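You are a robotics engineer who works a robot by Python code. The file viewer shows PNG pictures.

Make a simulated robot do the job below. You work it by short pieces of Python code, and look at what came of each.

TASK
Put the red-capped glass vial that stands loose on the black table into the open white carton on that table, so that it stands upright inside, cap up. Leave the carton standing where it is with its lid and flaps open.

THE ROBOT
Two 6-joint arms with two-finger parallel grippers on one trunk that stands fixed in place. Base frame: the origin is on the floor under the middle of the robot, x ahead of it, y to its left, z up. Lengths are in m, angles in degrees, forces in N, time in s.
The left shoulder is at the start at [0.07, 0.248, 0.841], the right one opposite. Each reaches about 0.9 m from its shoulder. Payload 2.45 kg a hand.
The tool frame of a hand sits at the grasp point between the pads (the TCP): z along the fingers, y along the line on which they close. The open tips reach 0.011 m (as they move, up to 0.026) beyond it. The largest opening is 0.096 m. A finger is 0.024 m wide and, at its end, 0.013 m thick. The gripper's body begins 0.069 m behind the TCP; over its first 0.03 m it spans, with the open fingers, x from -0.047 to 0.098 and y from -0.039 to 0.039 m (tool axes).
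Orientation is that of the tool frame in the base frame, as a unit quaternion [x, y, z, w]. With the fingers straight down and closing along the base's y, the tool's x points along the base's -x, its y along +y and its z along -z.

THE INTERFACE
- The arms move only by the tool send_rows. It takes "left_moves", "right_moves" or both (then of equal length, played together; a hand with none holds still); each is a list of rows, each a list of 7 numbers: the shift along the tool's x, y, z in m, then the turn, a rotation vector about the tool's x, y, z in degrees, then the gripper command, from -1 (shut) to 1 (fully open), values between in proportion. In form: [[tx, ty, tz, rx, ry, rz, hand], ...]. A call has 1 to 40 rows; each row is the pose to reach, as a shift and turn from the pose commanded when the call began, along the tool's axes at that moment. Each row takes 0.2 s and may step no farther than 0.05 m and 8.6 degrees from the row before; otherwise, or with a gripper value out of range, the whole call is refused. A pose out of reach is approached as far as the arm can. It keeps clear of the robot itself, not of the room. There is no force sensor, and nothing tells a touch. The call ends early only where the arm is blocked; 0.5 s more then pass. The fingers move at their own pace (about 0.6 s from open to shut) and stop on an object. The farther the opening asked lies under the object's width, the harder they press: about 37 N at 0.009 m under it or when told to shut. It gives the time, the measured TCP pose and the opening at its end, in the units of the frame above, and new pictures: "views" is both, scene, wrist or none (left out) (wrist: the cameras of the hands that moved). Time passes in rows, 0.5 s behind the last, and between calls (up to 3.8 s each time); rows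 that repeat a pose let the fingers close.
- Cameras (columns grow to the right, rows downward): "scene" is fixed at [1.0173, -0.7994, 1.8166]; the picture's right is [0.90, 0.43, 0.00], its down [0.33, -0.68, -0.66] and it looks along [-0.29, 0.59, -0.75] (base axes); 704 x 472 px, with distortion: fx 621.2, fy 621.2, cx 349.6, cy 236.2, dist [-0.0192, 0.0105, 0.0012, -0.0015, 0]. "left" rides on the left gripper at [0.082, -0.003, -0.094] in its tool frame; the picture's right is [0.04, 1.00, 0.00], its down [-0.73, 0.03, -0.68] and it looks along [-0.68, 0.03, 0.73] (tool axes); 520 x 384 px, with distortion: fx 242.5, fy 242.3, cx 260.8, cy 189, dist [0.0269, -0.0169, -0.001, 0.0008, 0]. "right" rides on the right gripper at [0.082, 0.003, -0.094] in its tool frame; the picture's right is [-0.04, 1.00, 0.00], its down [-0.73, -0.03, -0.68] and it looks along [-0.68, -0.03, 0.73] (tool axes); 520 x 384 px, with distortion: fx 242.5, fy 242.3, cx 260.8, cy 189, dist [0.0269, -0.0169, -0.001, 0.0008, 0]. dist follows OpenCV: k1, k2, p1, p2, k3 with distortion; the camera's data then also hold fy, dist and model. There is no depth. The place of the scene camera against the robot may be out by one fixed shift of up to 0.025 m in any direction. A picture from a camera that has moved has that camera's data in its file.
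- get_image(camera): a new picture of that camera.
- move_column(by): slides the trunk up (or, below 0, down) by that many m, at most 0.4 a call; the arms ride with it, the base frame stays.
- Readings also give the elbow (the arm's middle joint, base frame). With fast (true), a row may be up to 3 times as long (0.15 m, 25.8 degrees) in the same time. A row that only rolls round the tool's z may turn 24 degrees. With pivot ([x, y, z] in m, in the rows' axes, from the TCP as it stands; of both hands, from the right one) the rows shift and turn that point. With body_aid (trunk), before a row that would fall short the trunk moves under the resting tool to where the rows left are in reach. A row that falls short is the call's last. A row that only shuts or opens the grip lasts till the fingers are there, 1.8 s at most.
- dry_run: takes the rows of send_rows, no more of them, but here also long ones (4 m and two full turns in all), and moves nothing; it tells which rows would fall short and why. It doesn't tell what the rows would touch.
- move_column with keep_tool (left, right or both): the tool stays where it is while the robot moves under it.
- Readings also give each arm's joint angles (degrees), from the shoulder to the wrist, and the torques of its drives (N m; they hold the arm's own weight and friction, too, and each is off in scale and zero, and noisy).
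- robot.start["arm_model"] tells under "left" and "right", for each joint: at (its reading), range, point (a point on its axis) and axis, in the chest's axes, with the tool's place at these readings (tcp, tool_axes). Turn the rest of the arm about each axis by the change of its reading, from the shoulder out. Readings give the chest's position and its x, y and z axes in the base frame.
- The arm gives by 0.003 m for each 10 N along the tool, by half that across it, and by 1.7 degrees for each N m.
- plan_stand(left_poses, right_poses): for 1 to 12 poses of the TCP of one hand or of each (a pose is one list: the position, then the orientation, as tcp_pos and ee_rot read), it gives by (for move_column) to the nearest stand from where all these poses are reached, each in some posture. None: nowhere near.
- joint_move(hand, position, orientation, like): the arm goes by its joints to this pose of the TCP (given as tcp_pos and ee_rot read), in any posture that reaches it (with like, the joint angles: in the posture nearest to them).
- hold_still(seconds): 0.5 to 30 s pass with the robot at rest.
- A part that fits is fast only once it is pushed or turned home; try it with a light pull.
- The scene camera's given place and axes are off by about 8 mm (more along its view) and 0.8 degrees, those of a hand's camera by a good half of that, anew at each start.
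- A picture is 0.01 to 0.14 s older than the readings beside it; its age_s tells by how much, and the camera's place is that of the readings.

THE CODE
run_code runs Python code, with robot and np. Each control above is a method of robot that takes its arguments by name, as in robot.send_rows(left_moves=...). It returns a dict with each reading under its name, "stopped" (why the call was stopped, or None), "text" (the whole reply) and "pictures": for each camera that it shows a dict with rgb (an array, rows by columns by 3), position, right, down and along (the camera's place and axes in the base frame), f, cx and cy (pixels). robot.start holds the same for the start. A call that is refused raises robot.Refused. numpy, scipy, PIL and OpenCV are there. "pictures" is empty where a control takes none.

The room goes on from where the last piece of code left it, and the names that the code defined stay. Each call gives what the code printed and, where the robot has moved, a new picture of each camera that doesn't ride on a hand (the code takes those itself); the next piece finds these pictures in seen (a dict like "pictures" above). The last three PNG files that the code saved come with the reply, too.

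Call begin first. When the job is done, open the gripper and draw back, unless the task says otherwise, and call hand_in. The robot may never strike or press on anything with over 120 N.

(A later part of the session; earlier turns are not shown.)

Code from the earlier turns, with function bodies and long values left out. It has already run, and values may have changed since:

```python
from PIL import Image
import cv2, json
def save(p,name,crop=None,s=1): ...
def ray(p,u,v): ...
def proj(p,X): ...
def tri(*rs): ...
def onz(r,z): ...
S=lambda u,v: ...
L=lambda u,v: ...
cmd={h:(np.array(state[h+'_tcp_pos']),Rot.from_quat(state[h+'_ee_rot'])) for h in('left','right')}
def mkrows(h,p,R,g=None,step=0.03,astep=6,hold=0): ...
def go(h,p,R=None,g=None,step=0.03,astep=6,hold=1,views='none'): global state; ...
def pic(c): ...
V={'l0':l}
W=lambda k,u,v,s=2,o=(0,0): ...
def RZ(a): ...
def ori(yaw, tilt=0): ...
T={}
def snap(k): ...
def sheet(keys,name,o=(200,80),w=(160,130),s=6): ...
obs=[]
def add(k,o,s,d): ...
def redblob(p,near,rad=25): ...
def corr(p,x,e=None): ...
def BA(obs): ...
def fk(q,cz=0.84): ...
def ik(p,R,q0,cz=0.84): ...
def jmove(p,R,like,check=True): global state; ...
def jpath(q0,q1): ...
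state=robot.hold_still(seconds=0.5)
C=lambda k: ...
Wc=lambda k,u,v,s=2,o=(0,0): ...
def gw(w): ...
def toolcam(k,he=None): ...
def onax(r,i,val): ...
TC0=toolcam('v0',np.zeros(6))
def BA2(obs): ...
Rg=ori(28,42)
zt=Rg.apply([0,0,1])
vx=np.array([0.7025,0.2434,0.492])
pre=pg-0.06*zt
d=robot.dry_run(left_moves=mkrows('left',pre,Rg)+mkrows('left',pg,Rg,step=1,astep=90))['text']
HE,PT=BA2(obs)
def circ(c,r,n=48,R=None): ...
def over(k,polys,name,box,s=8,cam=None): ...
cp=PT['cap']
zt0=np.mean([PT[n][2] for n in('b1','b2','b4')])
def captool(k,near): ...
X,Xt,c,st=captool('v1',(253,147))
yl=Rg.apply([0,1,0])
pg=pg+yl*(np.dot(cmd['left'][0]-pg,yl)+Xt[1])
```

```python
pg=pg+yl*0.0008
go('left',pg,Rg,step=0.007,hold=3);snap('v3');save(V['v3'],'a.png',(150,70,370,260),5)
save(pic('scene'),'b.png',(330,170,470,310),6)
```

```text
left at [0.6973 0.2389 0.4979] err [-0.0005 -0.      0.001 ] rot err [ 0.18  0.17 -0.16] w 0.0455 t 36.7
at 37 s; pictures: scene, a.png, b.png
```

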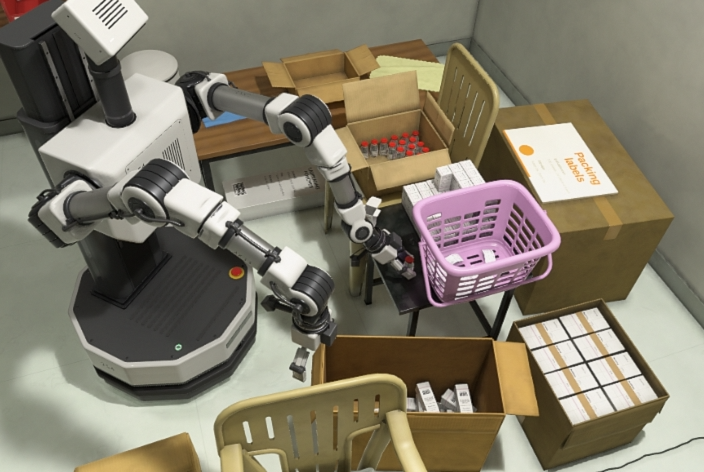

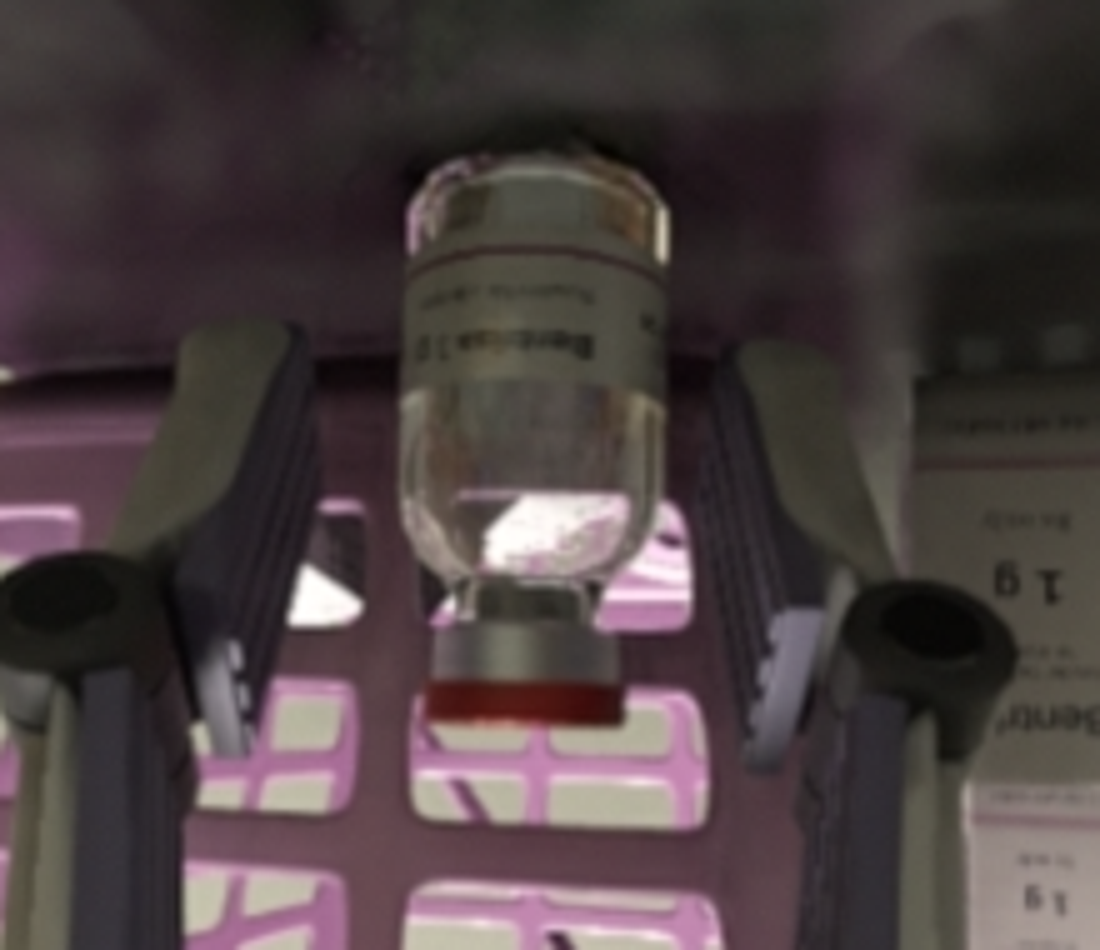

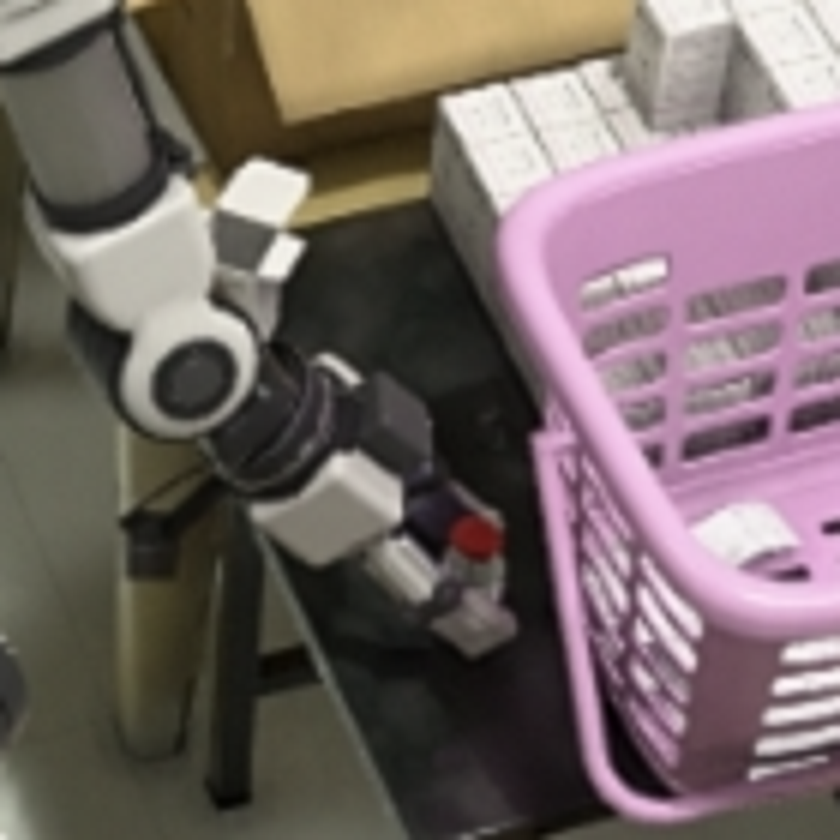

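```python
pg=pg+yl*0.0025
go('left',pg,Rg,hold=2)
go('left',pg,Rg,g=gw(0.036),hold=2);snap('v4');save(V['v4'],'a.png',(150,70,370,260),5)
```

```text
left at [0.6961 0.2399 0.4969] err [-0.0006 -0.0012 -0.    ] rot err [ 0.19  0.13 -0.14] w 0.0455 t 37.4
left at [0.6976 0.2413 0.4975] err [0.0009 0.0002 0.0006] rot err [ 0.06  0.47 -0.03] w 0.0356 t 38.4
at 38 s; pictures: scene, a.png
```

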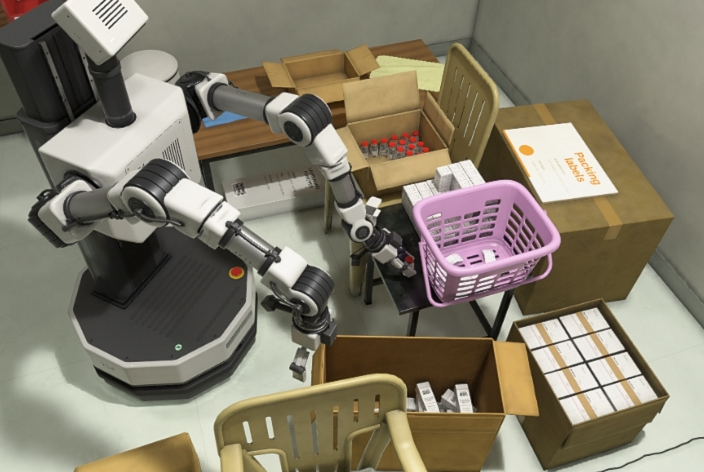

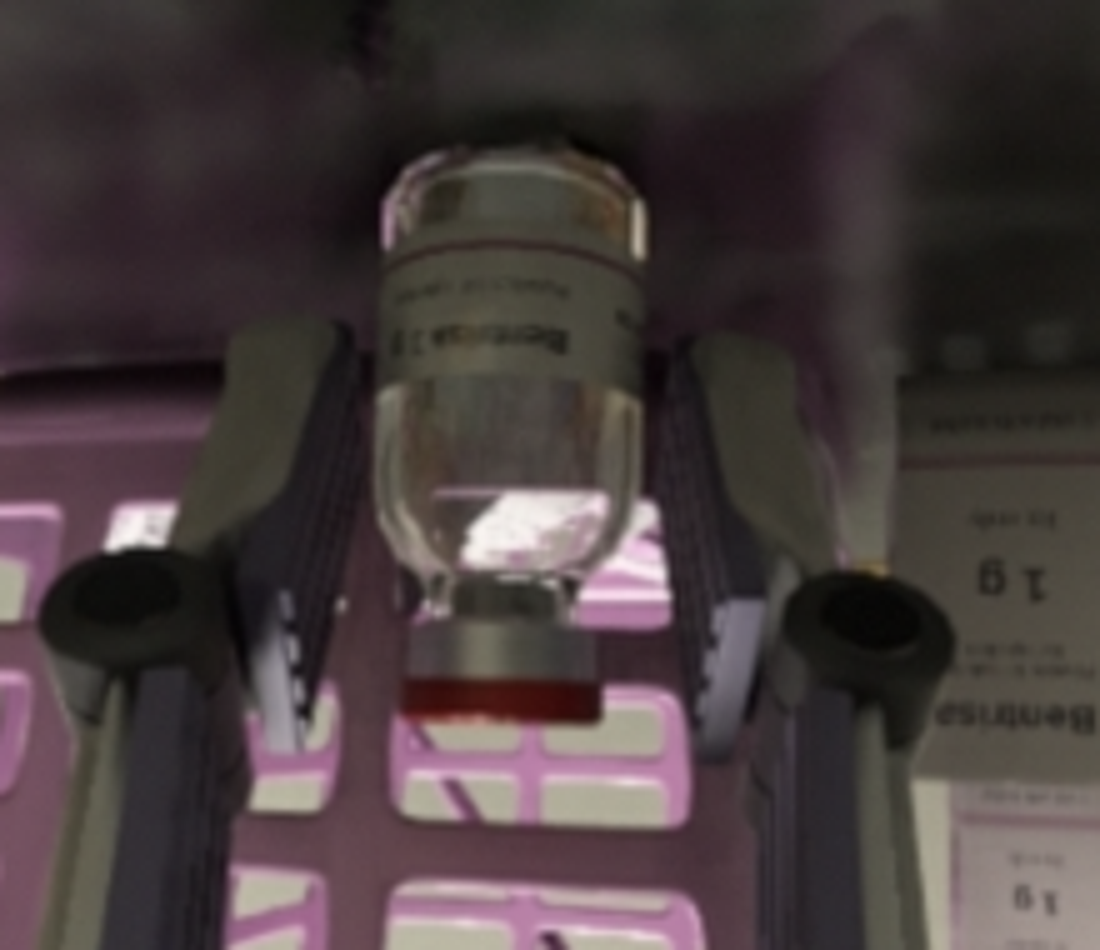

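```python
go('left',pg,Rg,g=gw(0.023),hold=3);snap('v5');save(V['v5'],'a.png',(150,70,370,260),4)
w=state['left_width']
if w>0.024:
    hd=RZ(28).apply([1,0,0])
    go('left',pg+[0,0,0.012]-0.003*hd,Rg,step=0.006)
    go('left',pg+[0,0,0.015]-0.035*hd,Rg,step=0.01,hold=2);snap('v6');save(V['v6'],'b.png',s=2)
```

```text
left at [0.6963 0.241  0.4974] err [-0.0004 -0.0001  0.0005] rot err [-0.2   0.19 -0.17] w 0.0287 t 39.6
left at [0.6936 0.2388 0.509 ] err [-0.0004 -0.0009  0.0001] rot err [-0.08  0.33 -0.22] w 0.0287 t 40.6
left at [0.6659 0.2243 0.5114] err [ 0.0001 -0.0004 -0.0005] rot err [-0.2   0.19 -0.17] w 0.0287 t 42.3
at 42 s; pictures: scene, a.png, b.png
```

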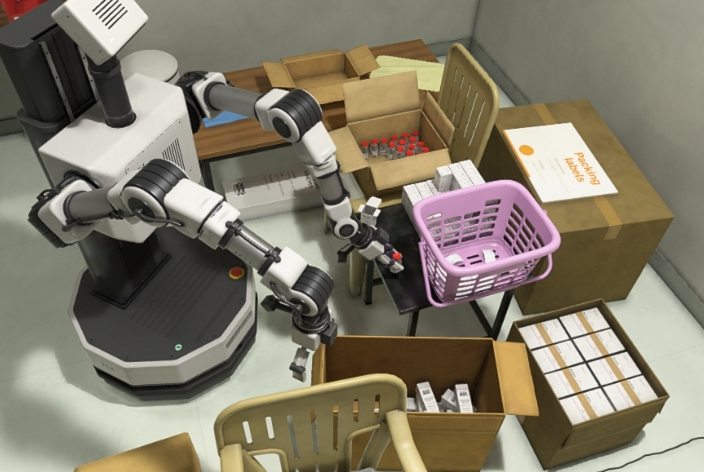

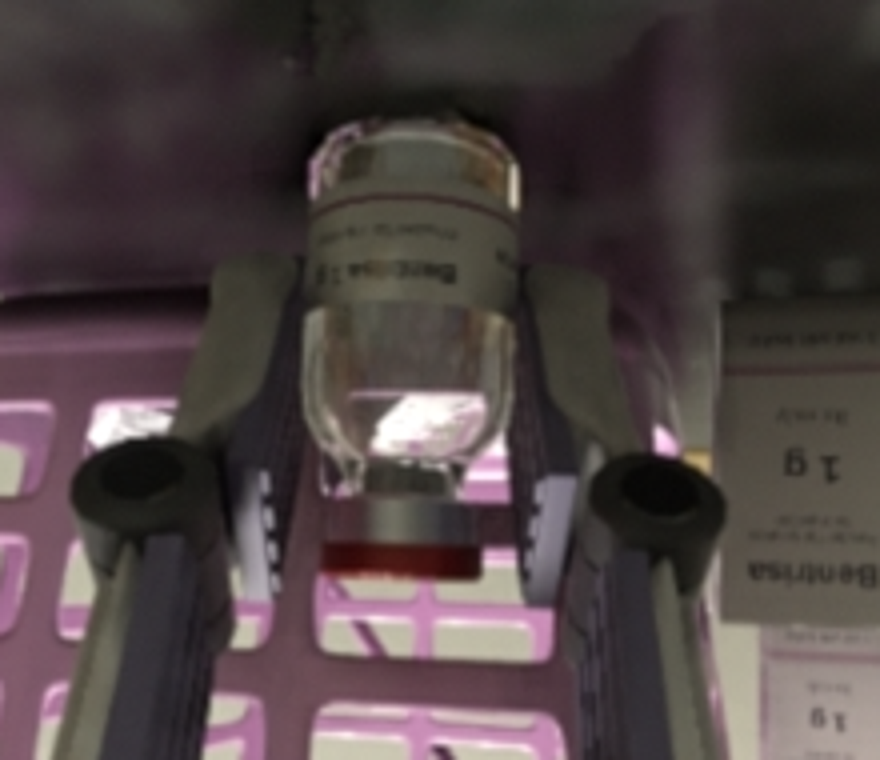

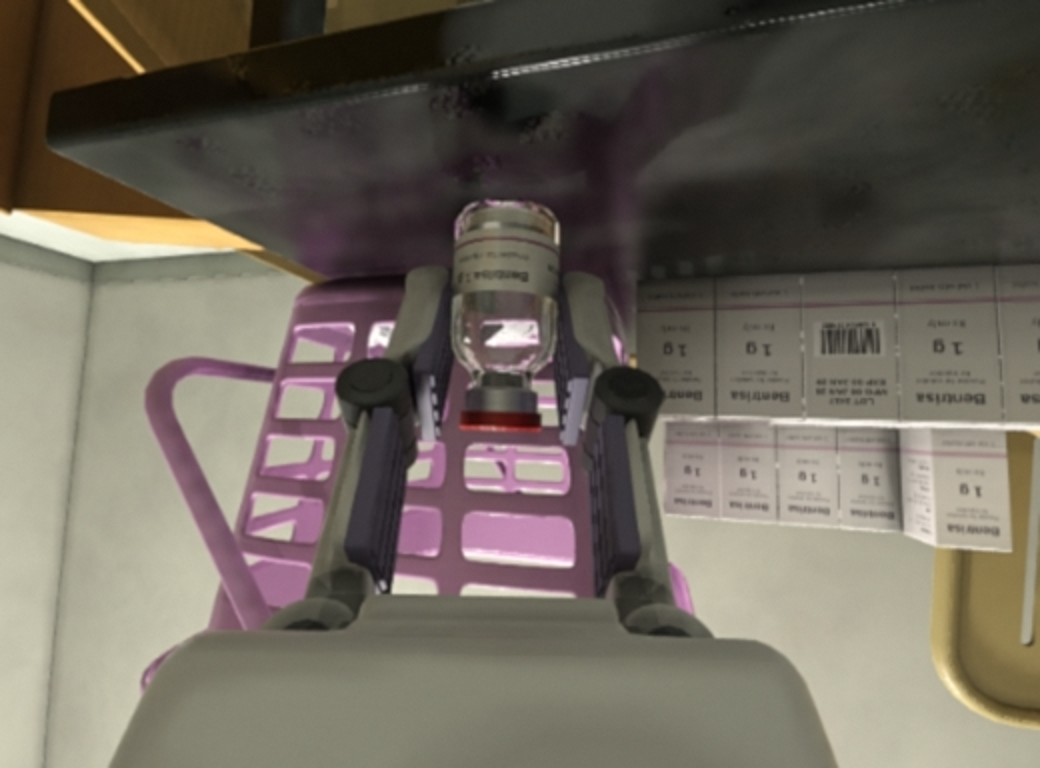

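```python
E=[onz(Wc('v6',*uv),0.457) for uv in [(340,98),(500,75),(720,38),(850,17)]]+[onz(Wc('c1',*uv),0.457) for uv in [(20,150),(300,162),(600,176)]]
E=np.array(E);n=np.array([0.719,0.695,0]);print(E,(np.array([0.603,0.30,0.457])-E)@n)
Rs=ori(50,42);zs=Rs.apply([0,0,1])
ps=np.array([0.604,0.301,0])-0.008*zs;ps[2]=pg[2];print(ps)
print(ik(ps,Rs,state['left_joint angles']),ik(ps-0.06*zs,Rs,state['left_joint angles']))
d=robot.dry_run(left_moves=mkrows('left',ps+[0,0,0.015],Rs)+mkrows('left',ps,Rs,step=1,astep=90)+mkrows('left',ps-0.05*zs,Rs,step=1,astep=90))['text'];print(d)
```

```text
[[0.6684 0.18   0.457 ]
 [0.6426 0.2078 0.457 ]
 [0.6122 0.239  0.457 ]
 [0.5971 0.2546 0.457 ]
 [0.665  0.1827 0.457 ]
 [0.5825 0.2657 0.457 ]
 [0.4903 0.3586 0.457 ]] [0.0364 0.0356 0.0358 0.0358 0.0369 0.0386 0.0403]
[0.6006 0.2969 0.4969]
(array([112.141 ,  -9.5276,   0.    , 101.9543,  68.3767,  34.3416,
       -11.6979]), np.float64(4.2617661848151577e-07)) (array([120.1914, -16.9751,   0.    , 109.9237,  72.8639,  30.7825,
        -9.1453]), np.float64(4.876488661110054e-07))
every row is in reach
at 42 s; pictures: scene
```

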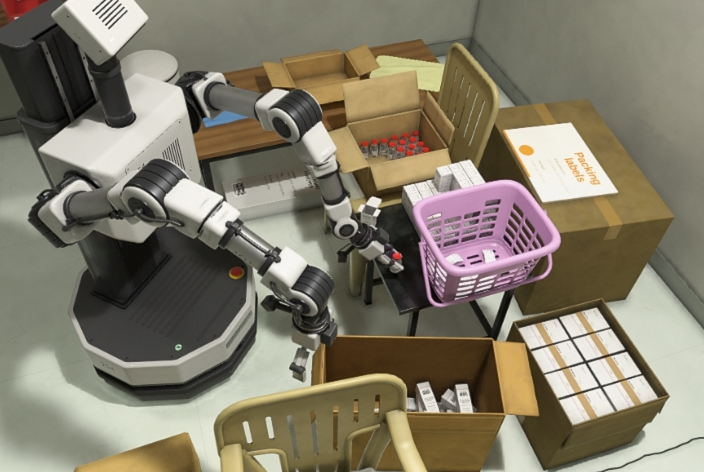

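```python
vs=np.array([0.605,0.306,0]);ps=vs-0.008*zs;ps[2]=pg[2]
go('left',[0.635,0.265,0.512],ori(40,42),step=0.012,astep=3,hold=0)
go('left',ps+[0,0,0.015],Rs,step=0.012,astep=3,hold=1)
go('left',ps+[0,0,0.004],Rs,step=0.004,hold=2);snap('v7');save(V['v7'],'a.png',s=2)
save(pic('scene'),'b.png',(310,170,450,310),6)
```

```text
left at [0.6355 0.2649 0.5119] err [ 0.0005 -0.0001 -0.0001] rot err [-0.02 -0.28 -0.21] w 0.0287 t 43.7
left at [0.6013 0.3009 0.5111] err [-0.0003 -0.001  -0.0008] rot err [ 0.19  0.22 -0.22] w 0.0287 t 45.1
left at [0.6018 0.3021 0.5009] err [ 0.0002  0.0002 -0.    ] rot err [ 0.19  0.22 -0.22] w 0.0287 t 46.3
at 46 s; pictures: scene, a.png, b.png
```

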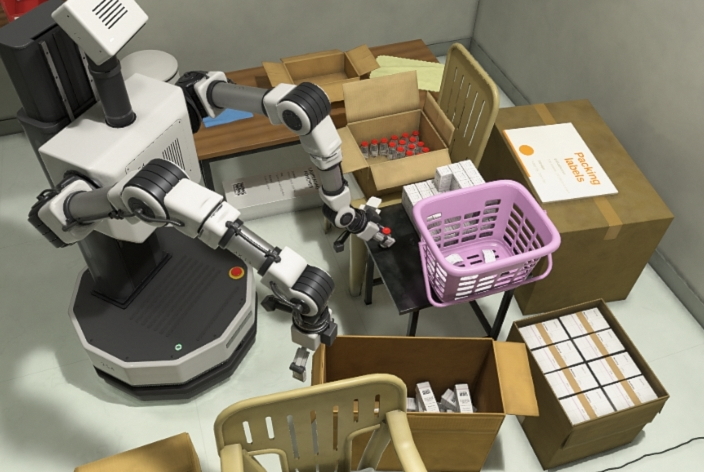

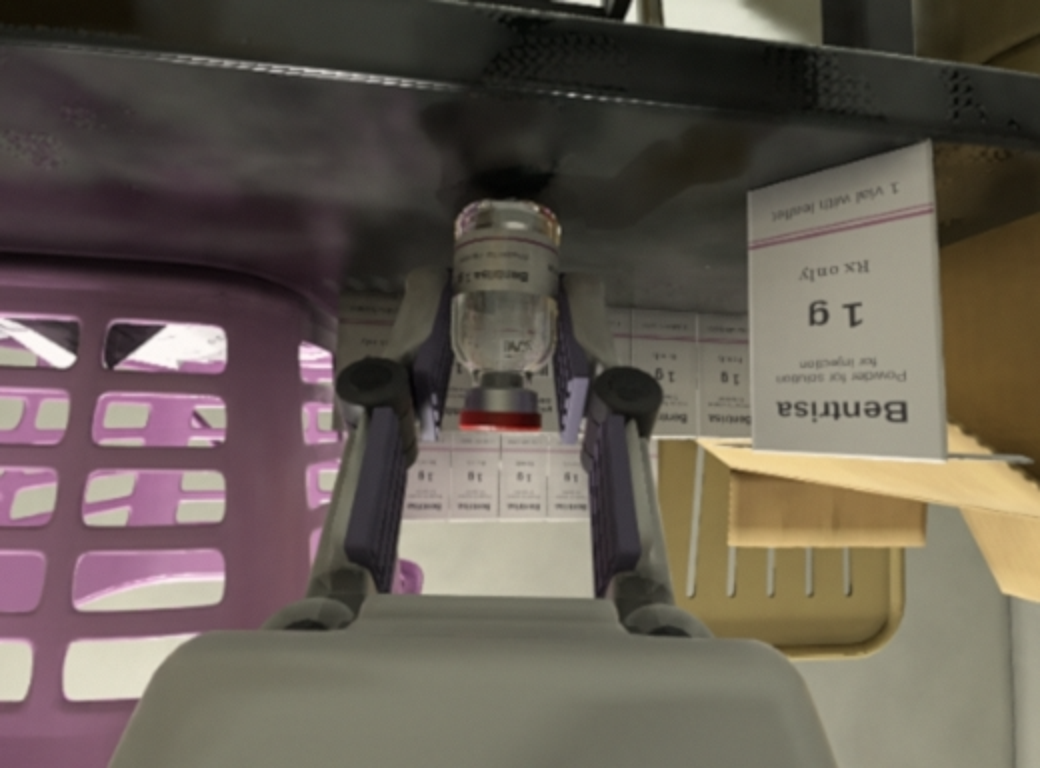

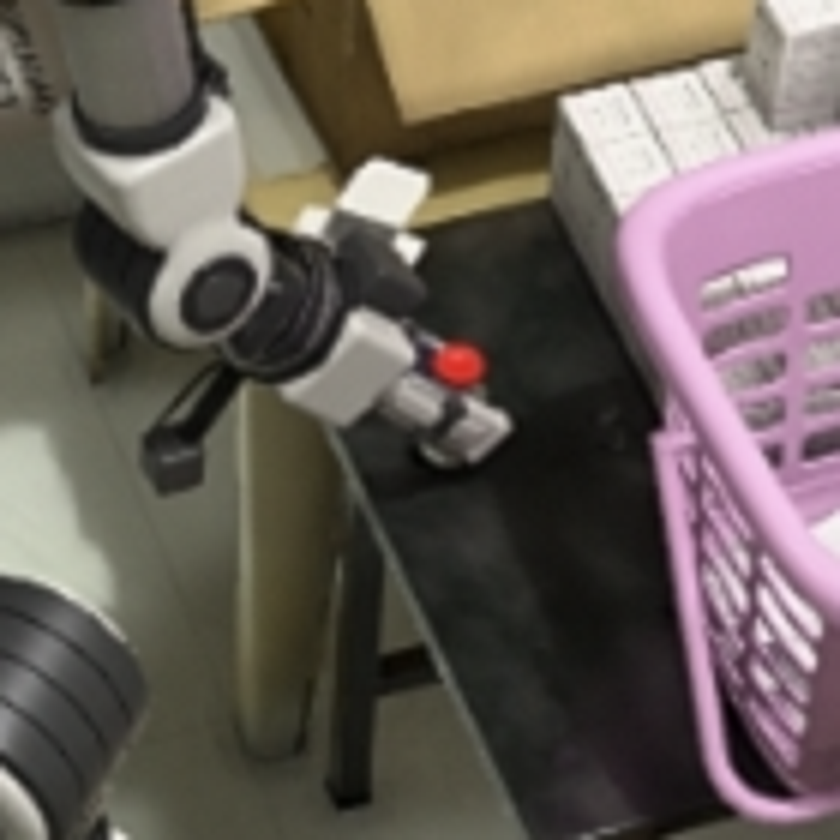

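```python
go('left',ps+[0,0,-0.0005],Rs,step=0.002,hold=2);snap('v8')
go('left',cmd['left'][0],Rs,g=gw(0.044),hold=3);snap('v9');save(V['v9'],'a.png',s=2)
go('left',ps-0.05*zs,Rs,step=0.008,hold=2);snap('v10');save(V['v10'],'b.png',s=2)
print(state['left_joint angles'])
```

```text
left at [0.6022 0.3019 0.4968] err [0.0006 0.     0.0004] rot err [ 0.28  0.14 -0.33] w 0.0287 t 47.4
left at [0.6016 0.3016 0.496 ] err [ 0.     -0.0003 -0.0004] rot err [-0.17  0.05 -0.13] w 0.0435 t 48.6
left at [0.5798 0.2771 0.5344] err [-0.0003  0.0008  0.0003] rot err [-0.03  0.   -0.11] w 0.0435 t 50.5
[119.3, -14.9, 0.0, 109.5, 70.0, 31.8, -8.2]
at 51 s; pictures: scene, a.png, b.png
```

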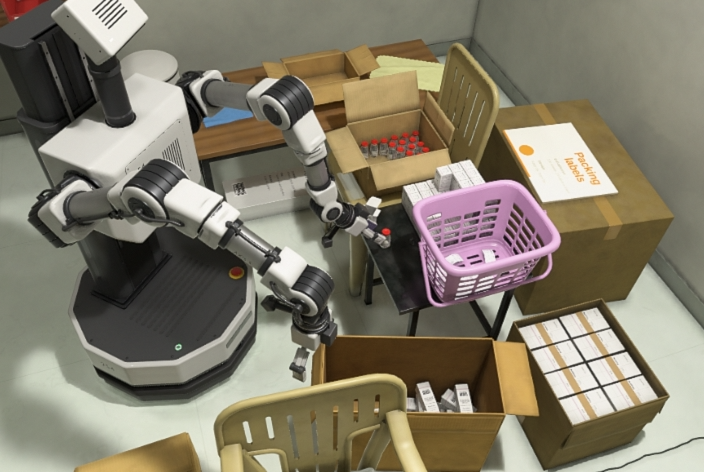

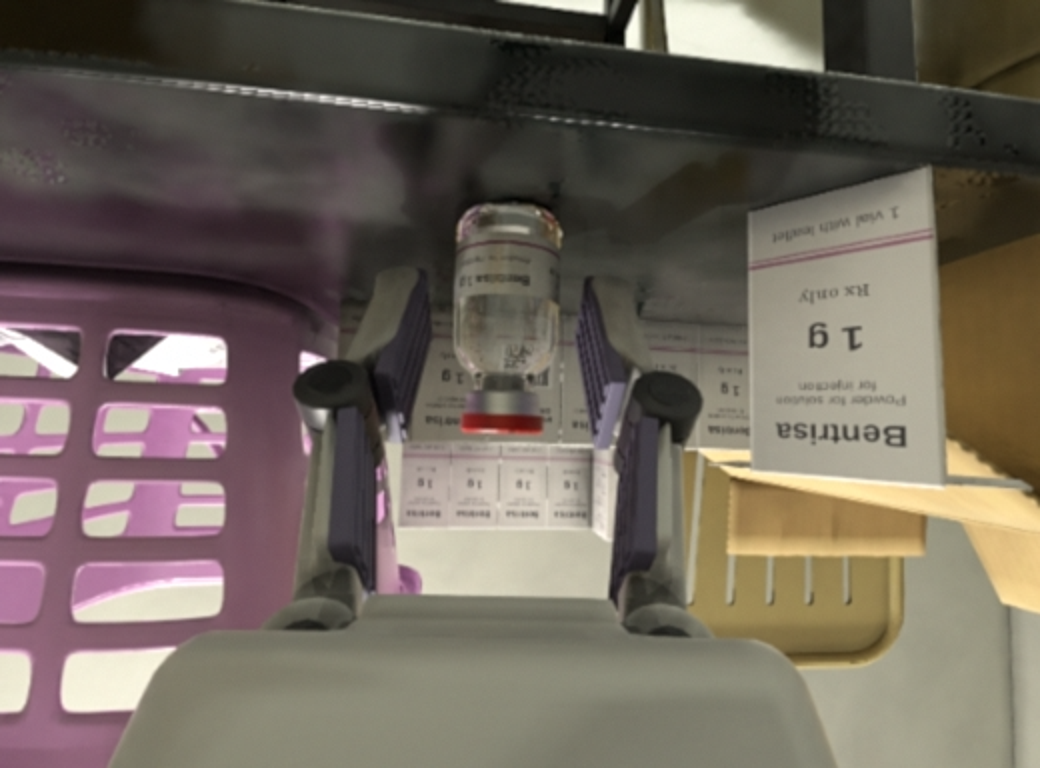

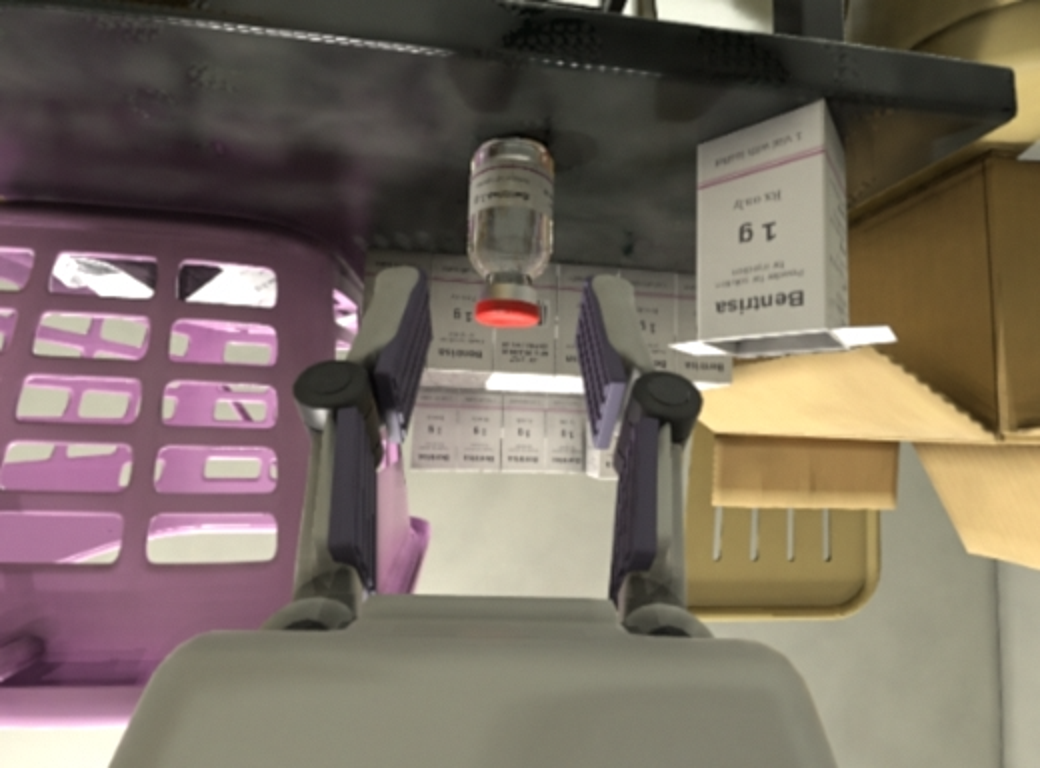

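```python
go('left',[0.575,0.275,0.57],Rs,step=0.015,hold=0)
go('left',[0.575,0.275,0.60],ori(20,42),step=0.015,astep=5,hold=1)
p2=np.array([0.57,0.30,0.60]);q2,e=ik(p2,ori(0),[125,10,0,95,-10,-30,0]);print(state['left_joint angles'],q2,e);jpath(state['left_joint angles'],q2)
```

```text
left at [0.5735 0.2747 0.5696] err [-0.0015 -0.0003 -0.0004] rot err [-0.27  0.01 -0.17] w 0.0435 t 51.5
left at [0.5737 0.2762 0.6008] err [-0.0013  0.0012  0.0008] rot err [0.04 0.2  0.4 ] w 0.0435 t 53.3
[130.7, -5.2, 0.0, 123.9, 24.0, 34.6, 0.6] [129.5326   8.2334   0.      97.2356  -9.6906 -32.3465   1.8355] 3.64942390375144e-10
   [0.5726 0.275  0.6024]
   [0.5814 0.2599 0.5891]
   [0.5845 0.2534 0.583 ]
   [0.583  0.2577 0.5831]
   [0.5778 0.2733 0.5888]
   [0.57 0.3  0.6 ]
at 53 s; pictures: scene
```

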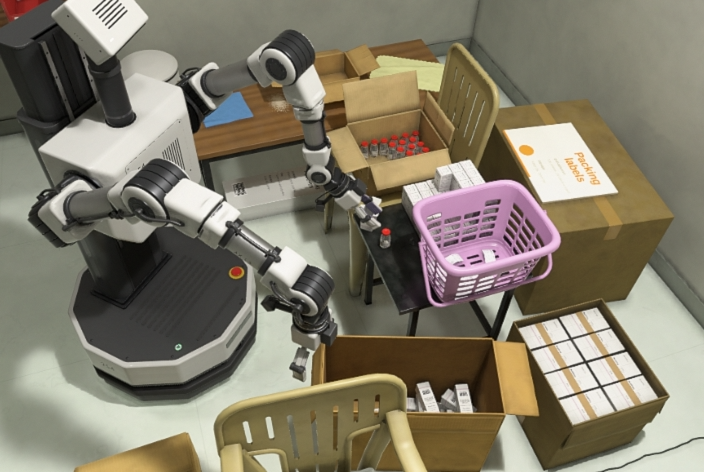

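```python
jmove(p2,ori(0),q2)
go('left',[0.575,0.306,0.575],ori(0),hold=4);snap('t0');save(V['t0'],'a.png',s=2)
go('left',[0.585,0.306,0.575],ori(90),astep=8,hold=4);snap('t1');save(V['t1'],'b.png',s=2)
save(pic('scene'),'c.png',(310,130,470,290),6)
```

```text
None [0.5695, 0.3004, 0.6003] [130.2, 8.2, 0.0, 98.0, -9.9, -32.0, 2.1] [0. 0. 0.]
left at [0.5745 0.3066 0.5749] err [-0.0005  0.0006 -0.0001] rot err [0. 0. 0.] w 0.0435 t 56.3
left at [0.5851 0.3071 0.5757] err [0.0001 0.0011 0.0007] rot err [0.08 0.08 0.  ] w 0.0435 t 59.6
at 60 s; pictures: scene, a.png, b.png, c.png
```

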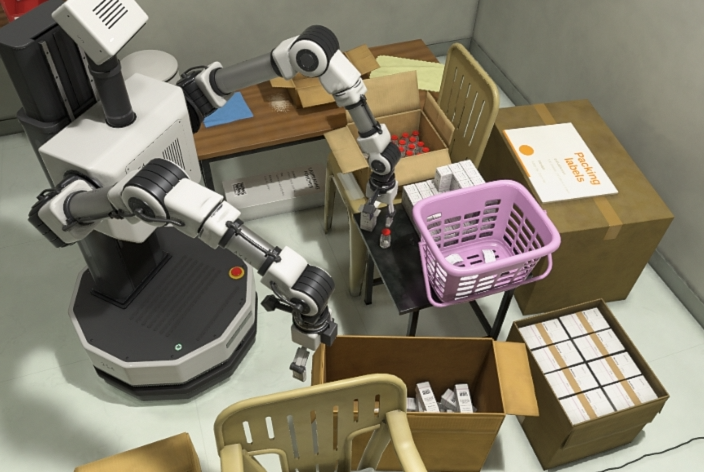

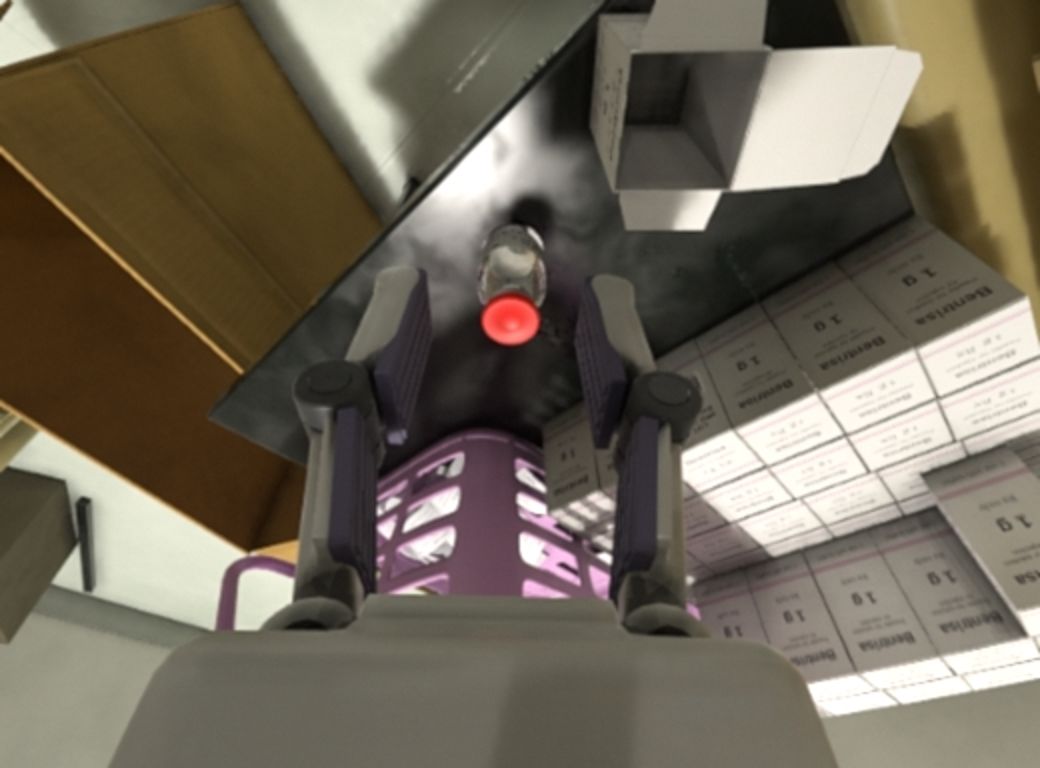

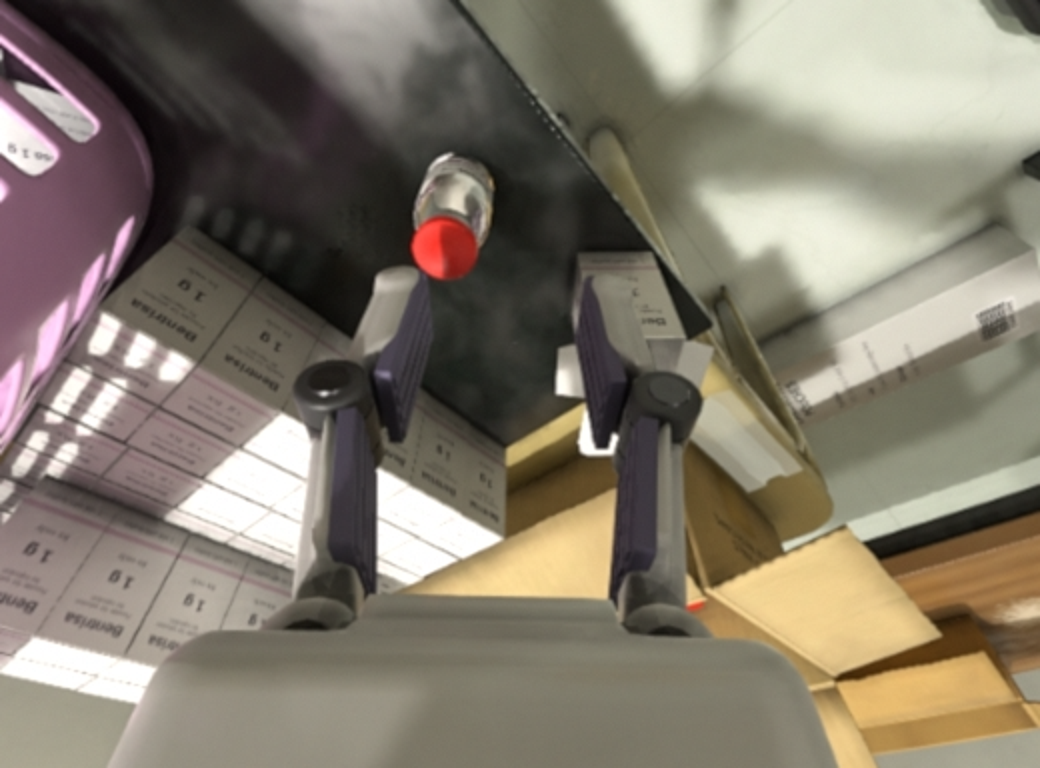

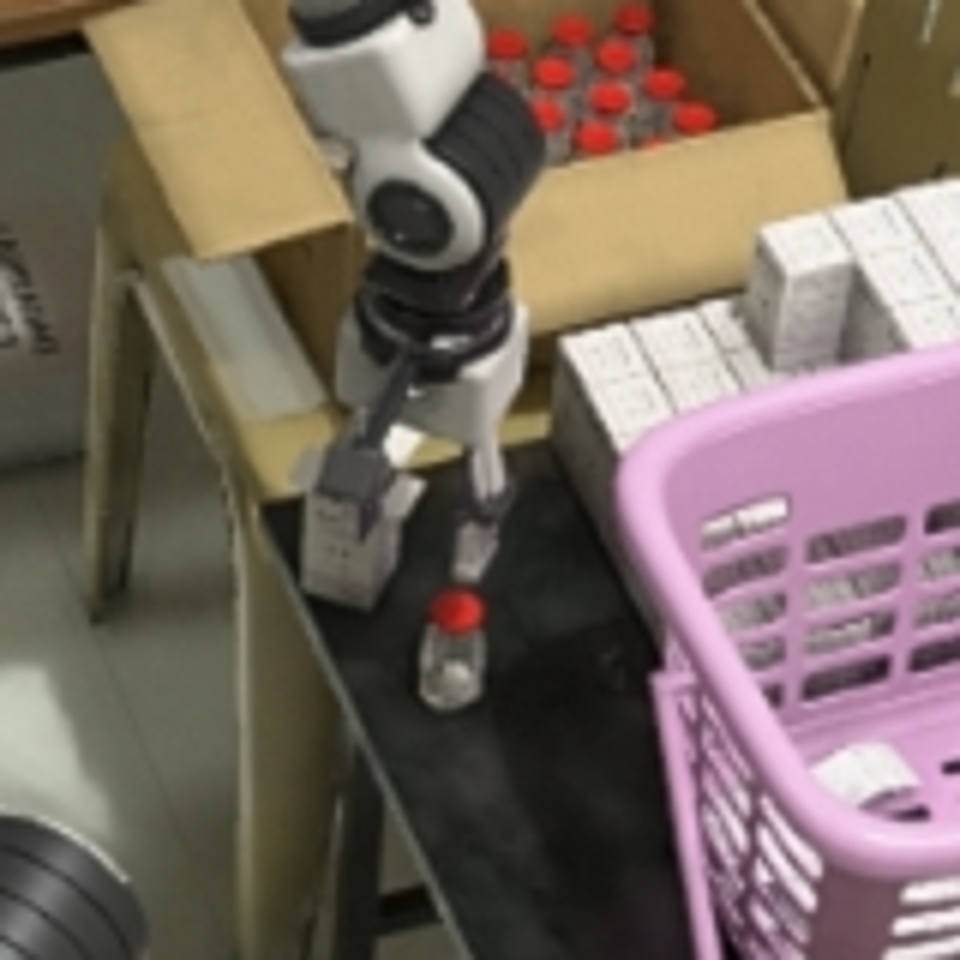

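```python
save(V['t0'],'a.png',(280,0,400,125),8);save(V['v9'],'b.png',(350,70,490,255),5);save(V['v10'],'c.png',(325,40,460,190),6)
```

```text
at 60 s; pictures: a.png, b.png, c.png
```

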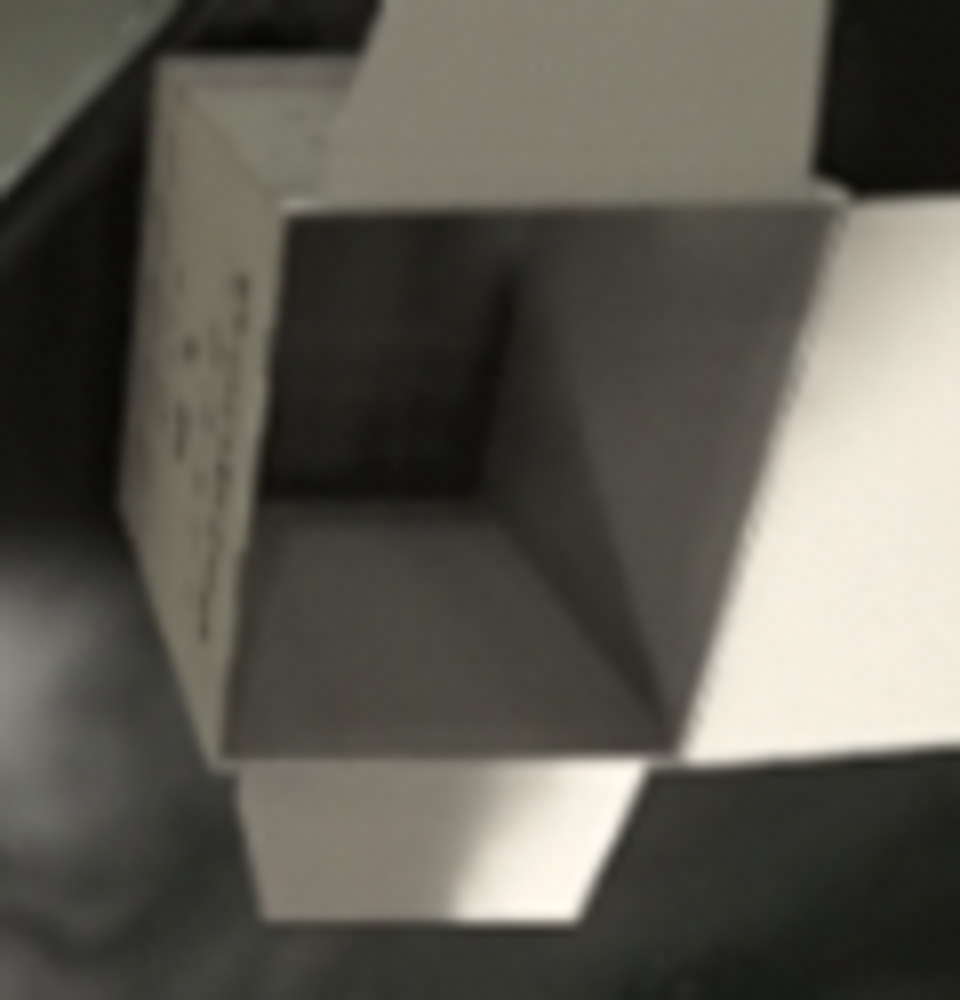

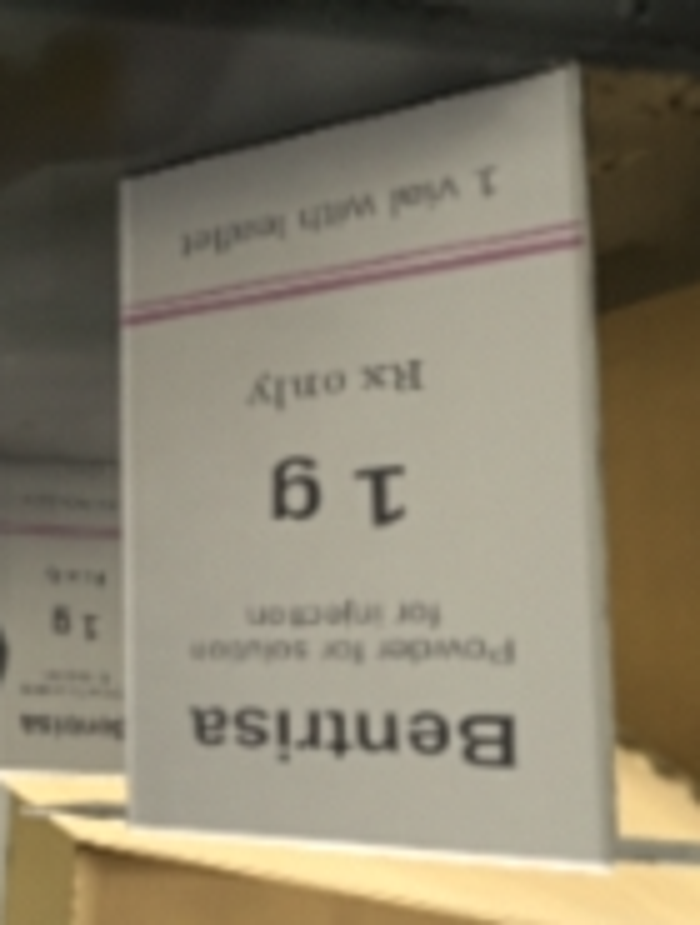

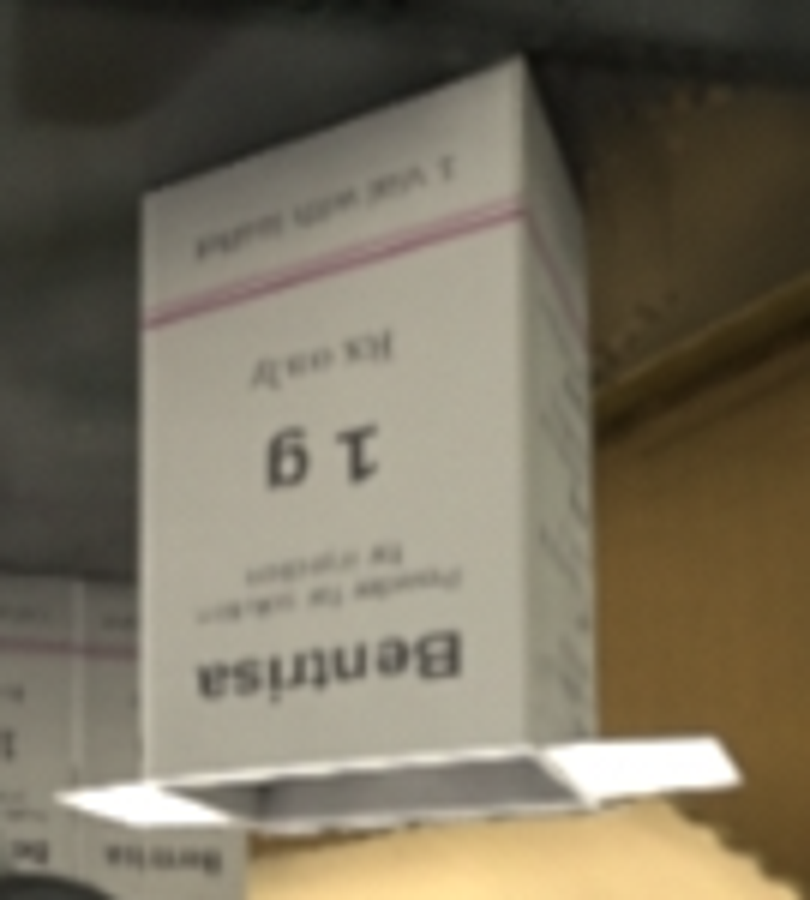

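```python
def redc(p,near,rad=28):
    im=p['rgb'].astype(float);u,v=int(near[0]),int(near[1])
    sub=im[v-rad:v+rad,u-rad:u+rad];sub=cv2.resize(sub,None,fx=4,fy=4,interpolation=cv2.INTER_CUBIC)
    red=sub[...,0]-np.maximum(sub[...,1],sub[...,2])
    m=(red>0.4*np.percentile(red[red>40],50)).astype(np.uint8)
    n,lab,st,c=cv2.connectedComponentsWithStats(m);i=1+np.argmax(st[1:,4])
    return (c[i]+.5)/4-.5+[u-rad,v-rad],st[i,2:4]/4
add('t0',(280,0),8,dict(m1=(282,207),m2=(845,201),m3=(682,763),m4=(217,763),b1=(158,56),b4=(118,505),fb1=(262,921),fb2=(579,924)))
add('v9',(350,70),5,dict(b1=(572,62),b4=(119,180),m4=(128,824),m1=(606,864)))
add('v10',(325,40),6,dict(b1=(521,55),b4=(141,197),m4=(148,786),m1=(528,747),m2=(594,802),fa1=(720,738),fa2=(743,783),fb1=(57,798)))
for k,nr in [('v9',(251,211)),('v10',(253,156)),('t0',(255,159)),('t1',(222,123))]:
    c,sz=redc(V[k],nr);print(k,c,sz);obs.append((k,'cap2',*c))
HE,PT=BA2(obs);TC=corr(TC0,HE)
for n in PT: print(n,PT[n])
MC=np.mean([PT['m%d'%i] for i in (1,2,3,4)],0);print('centre',MC)
```

```text
v9 [249.6558 211.7579] [42.25 12.75]
v10 [252.6176 156.5711] [33.5  15.25]
t0 [254.8525 159.1869] [30.25 26.5 ]
t1 [221.5499 123.4119] [34.5  32.75]
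rms px 0.36980812506118316 handeye [ 0.0016  0.0025 -0.0004] [0.1199 0.4259 0.0674] sd [0.0003 0.0011 0.0009] [0.1394 0.1442 0.1403]
[[ 0.0114  0.0232  0.0198]
 [-0.0109  0.0229  0.0198]
 [ 0.0106  0.0236 -0.0227]
 [-0.0093  0.0234 -0.0227]
 [ 0.0107  0.0102  0.0222]
 [-0.0105  0.0099  0.0222]
 [ 0.0107  0.0107 -0.0209]
 [-0.0103  0.0105 -0.0209]]
b1 [0.515  0.3343 0.4565]
b2 [0.513  0.3701 0.456 ]
b4 [0.5509 0.3358 0.4568]
cap [0.7031 0.2422 0.5126]
cap2 [0.6072 0.3065 0.513 ]
fa1 [0.5024 0.3398 0.5226]
fa2 [0.5012 0.3646 0.5226]
fb1 [0.5635 0.3425 0.5223]
fb2 [0.5624 0.368  0.5224]
m1 [0.5157 0.335  0.5229]
m2 [0.514  0.3697 0.523 ]
m3 [0.5494 0.3713 0.5229]
m4 [0.551  0.3366 0.5228]
s2 [0.7371 0.2659 0.5165]
s3 [0.7323 0.2648 0.5461]
s4 [0.7296 0.2649 0.5732]
s5 [0.7263 0.2644 0.6013]
sk [0.7316 0.3305 0.4563]
centre [0.5325 0.3531 0.5229]
at 60 s; pictures: none, as the robot has not moved
```

```python
Rt=ori(92.5);c2=PT['cap2'].copy()
go('left',[c2[0],c2[1],0.575],Rt,step=0.01,hold=1)
go('left',[c2[0],c2[1],0.548],Rt,step=0.007,hold=4);snap('t2');save(V['t2'],'a.png',(170,70,340,240),6)
save(pic('scene'),'b.png',(310,130,470,290),6)
def capin(k,near,z=None):
    c,sz=redc(V[k],near);X=onz(ray(C(k),*c),0.513 if z is None else z);return X,T[k][1].inv().apply(X-T[k][0]),c,sz
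print(capin('t2',proj(C('t2'),c2)[0]))
```

```text
left at [0.6079 0.3067 0.5753] err [0.0007 0.0002 0.0003] rot err [-0.01  0.32 -0.07] w 0.0435 t 60.7
left at [0.6076 0.307  0.5475] err [ 0.0004  0.0005 -0.0005] rot err [-0.01  0.32 -0.07] w 0.0435 t 62.4
(array([0.6074, 0.3086, 0.513 ]), array([-0.0016, -0.    ,  0.0345]), array([253.2158, 144.0958]), array([36.75, 35.5 ]))
at 62 s; pictures: scene, a.png, b.png
```

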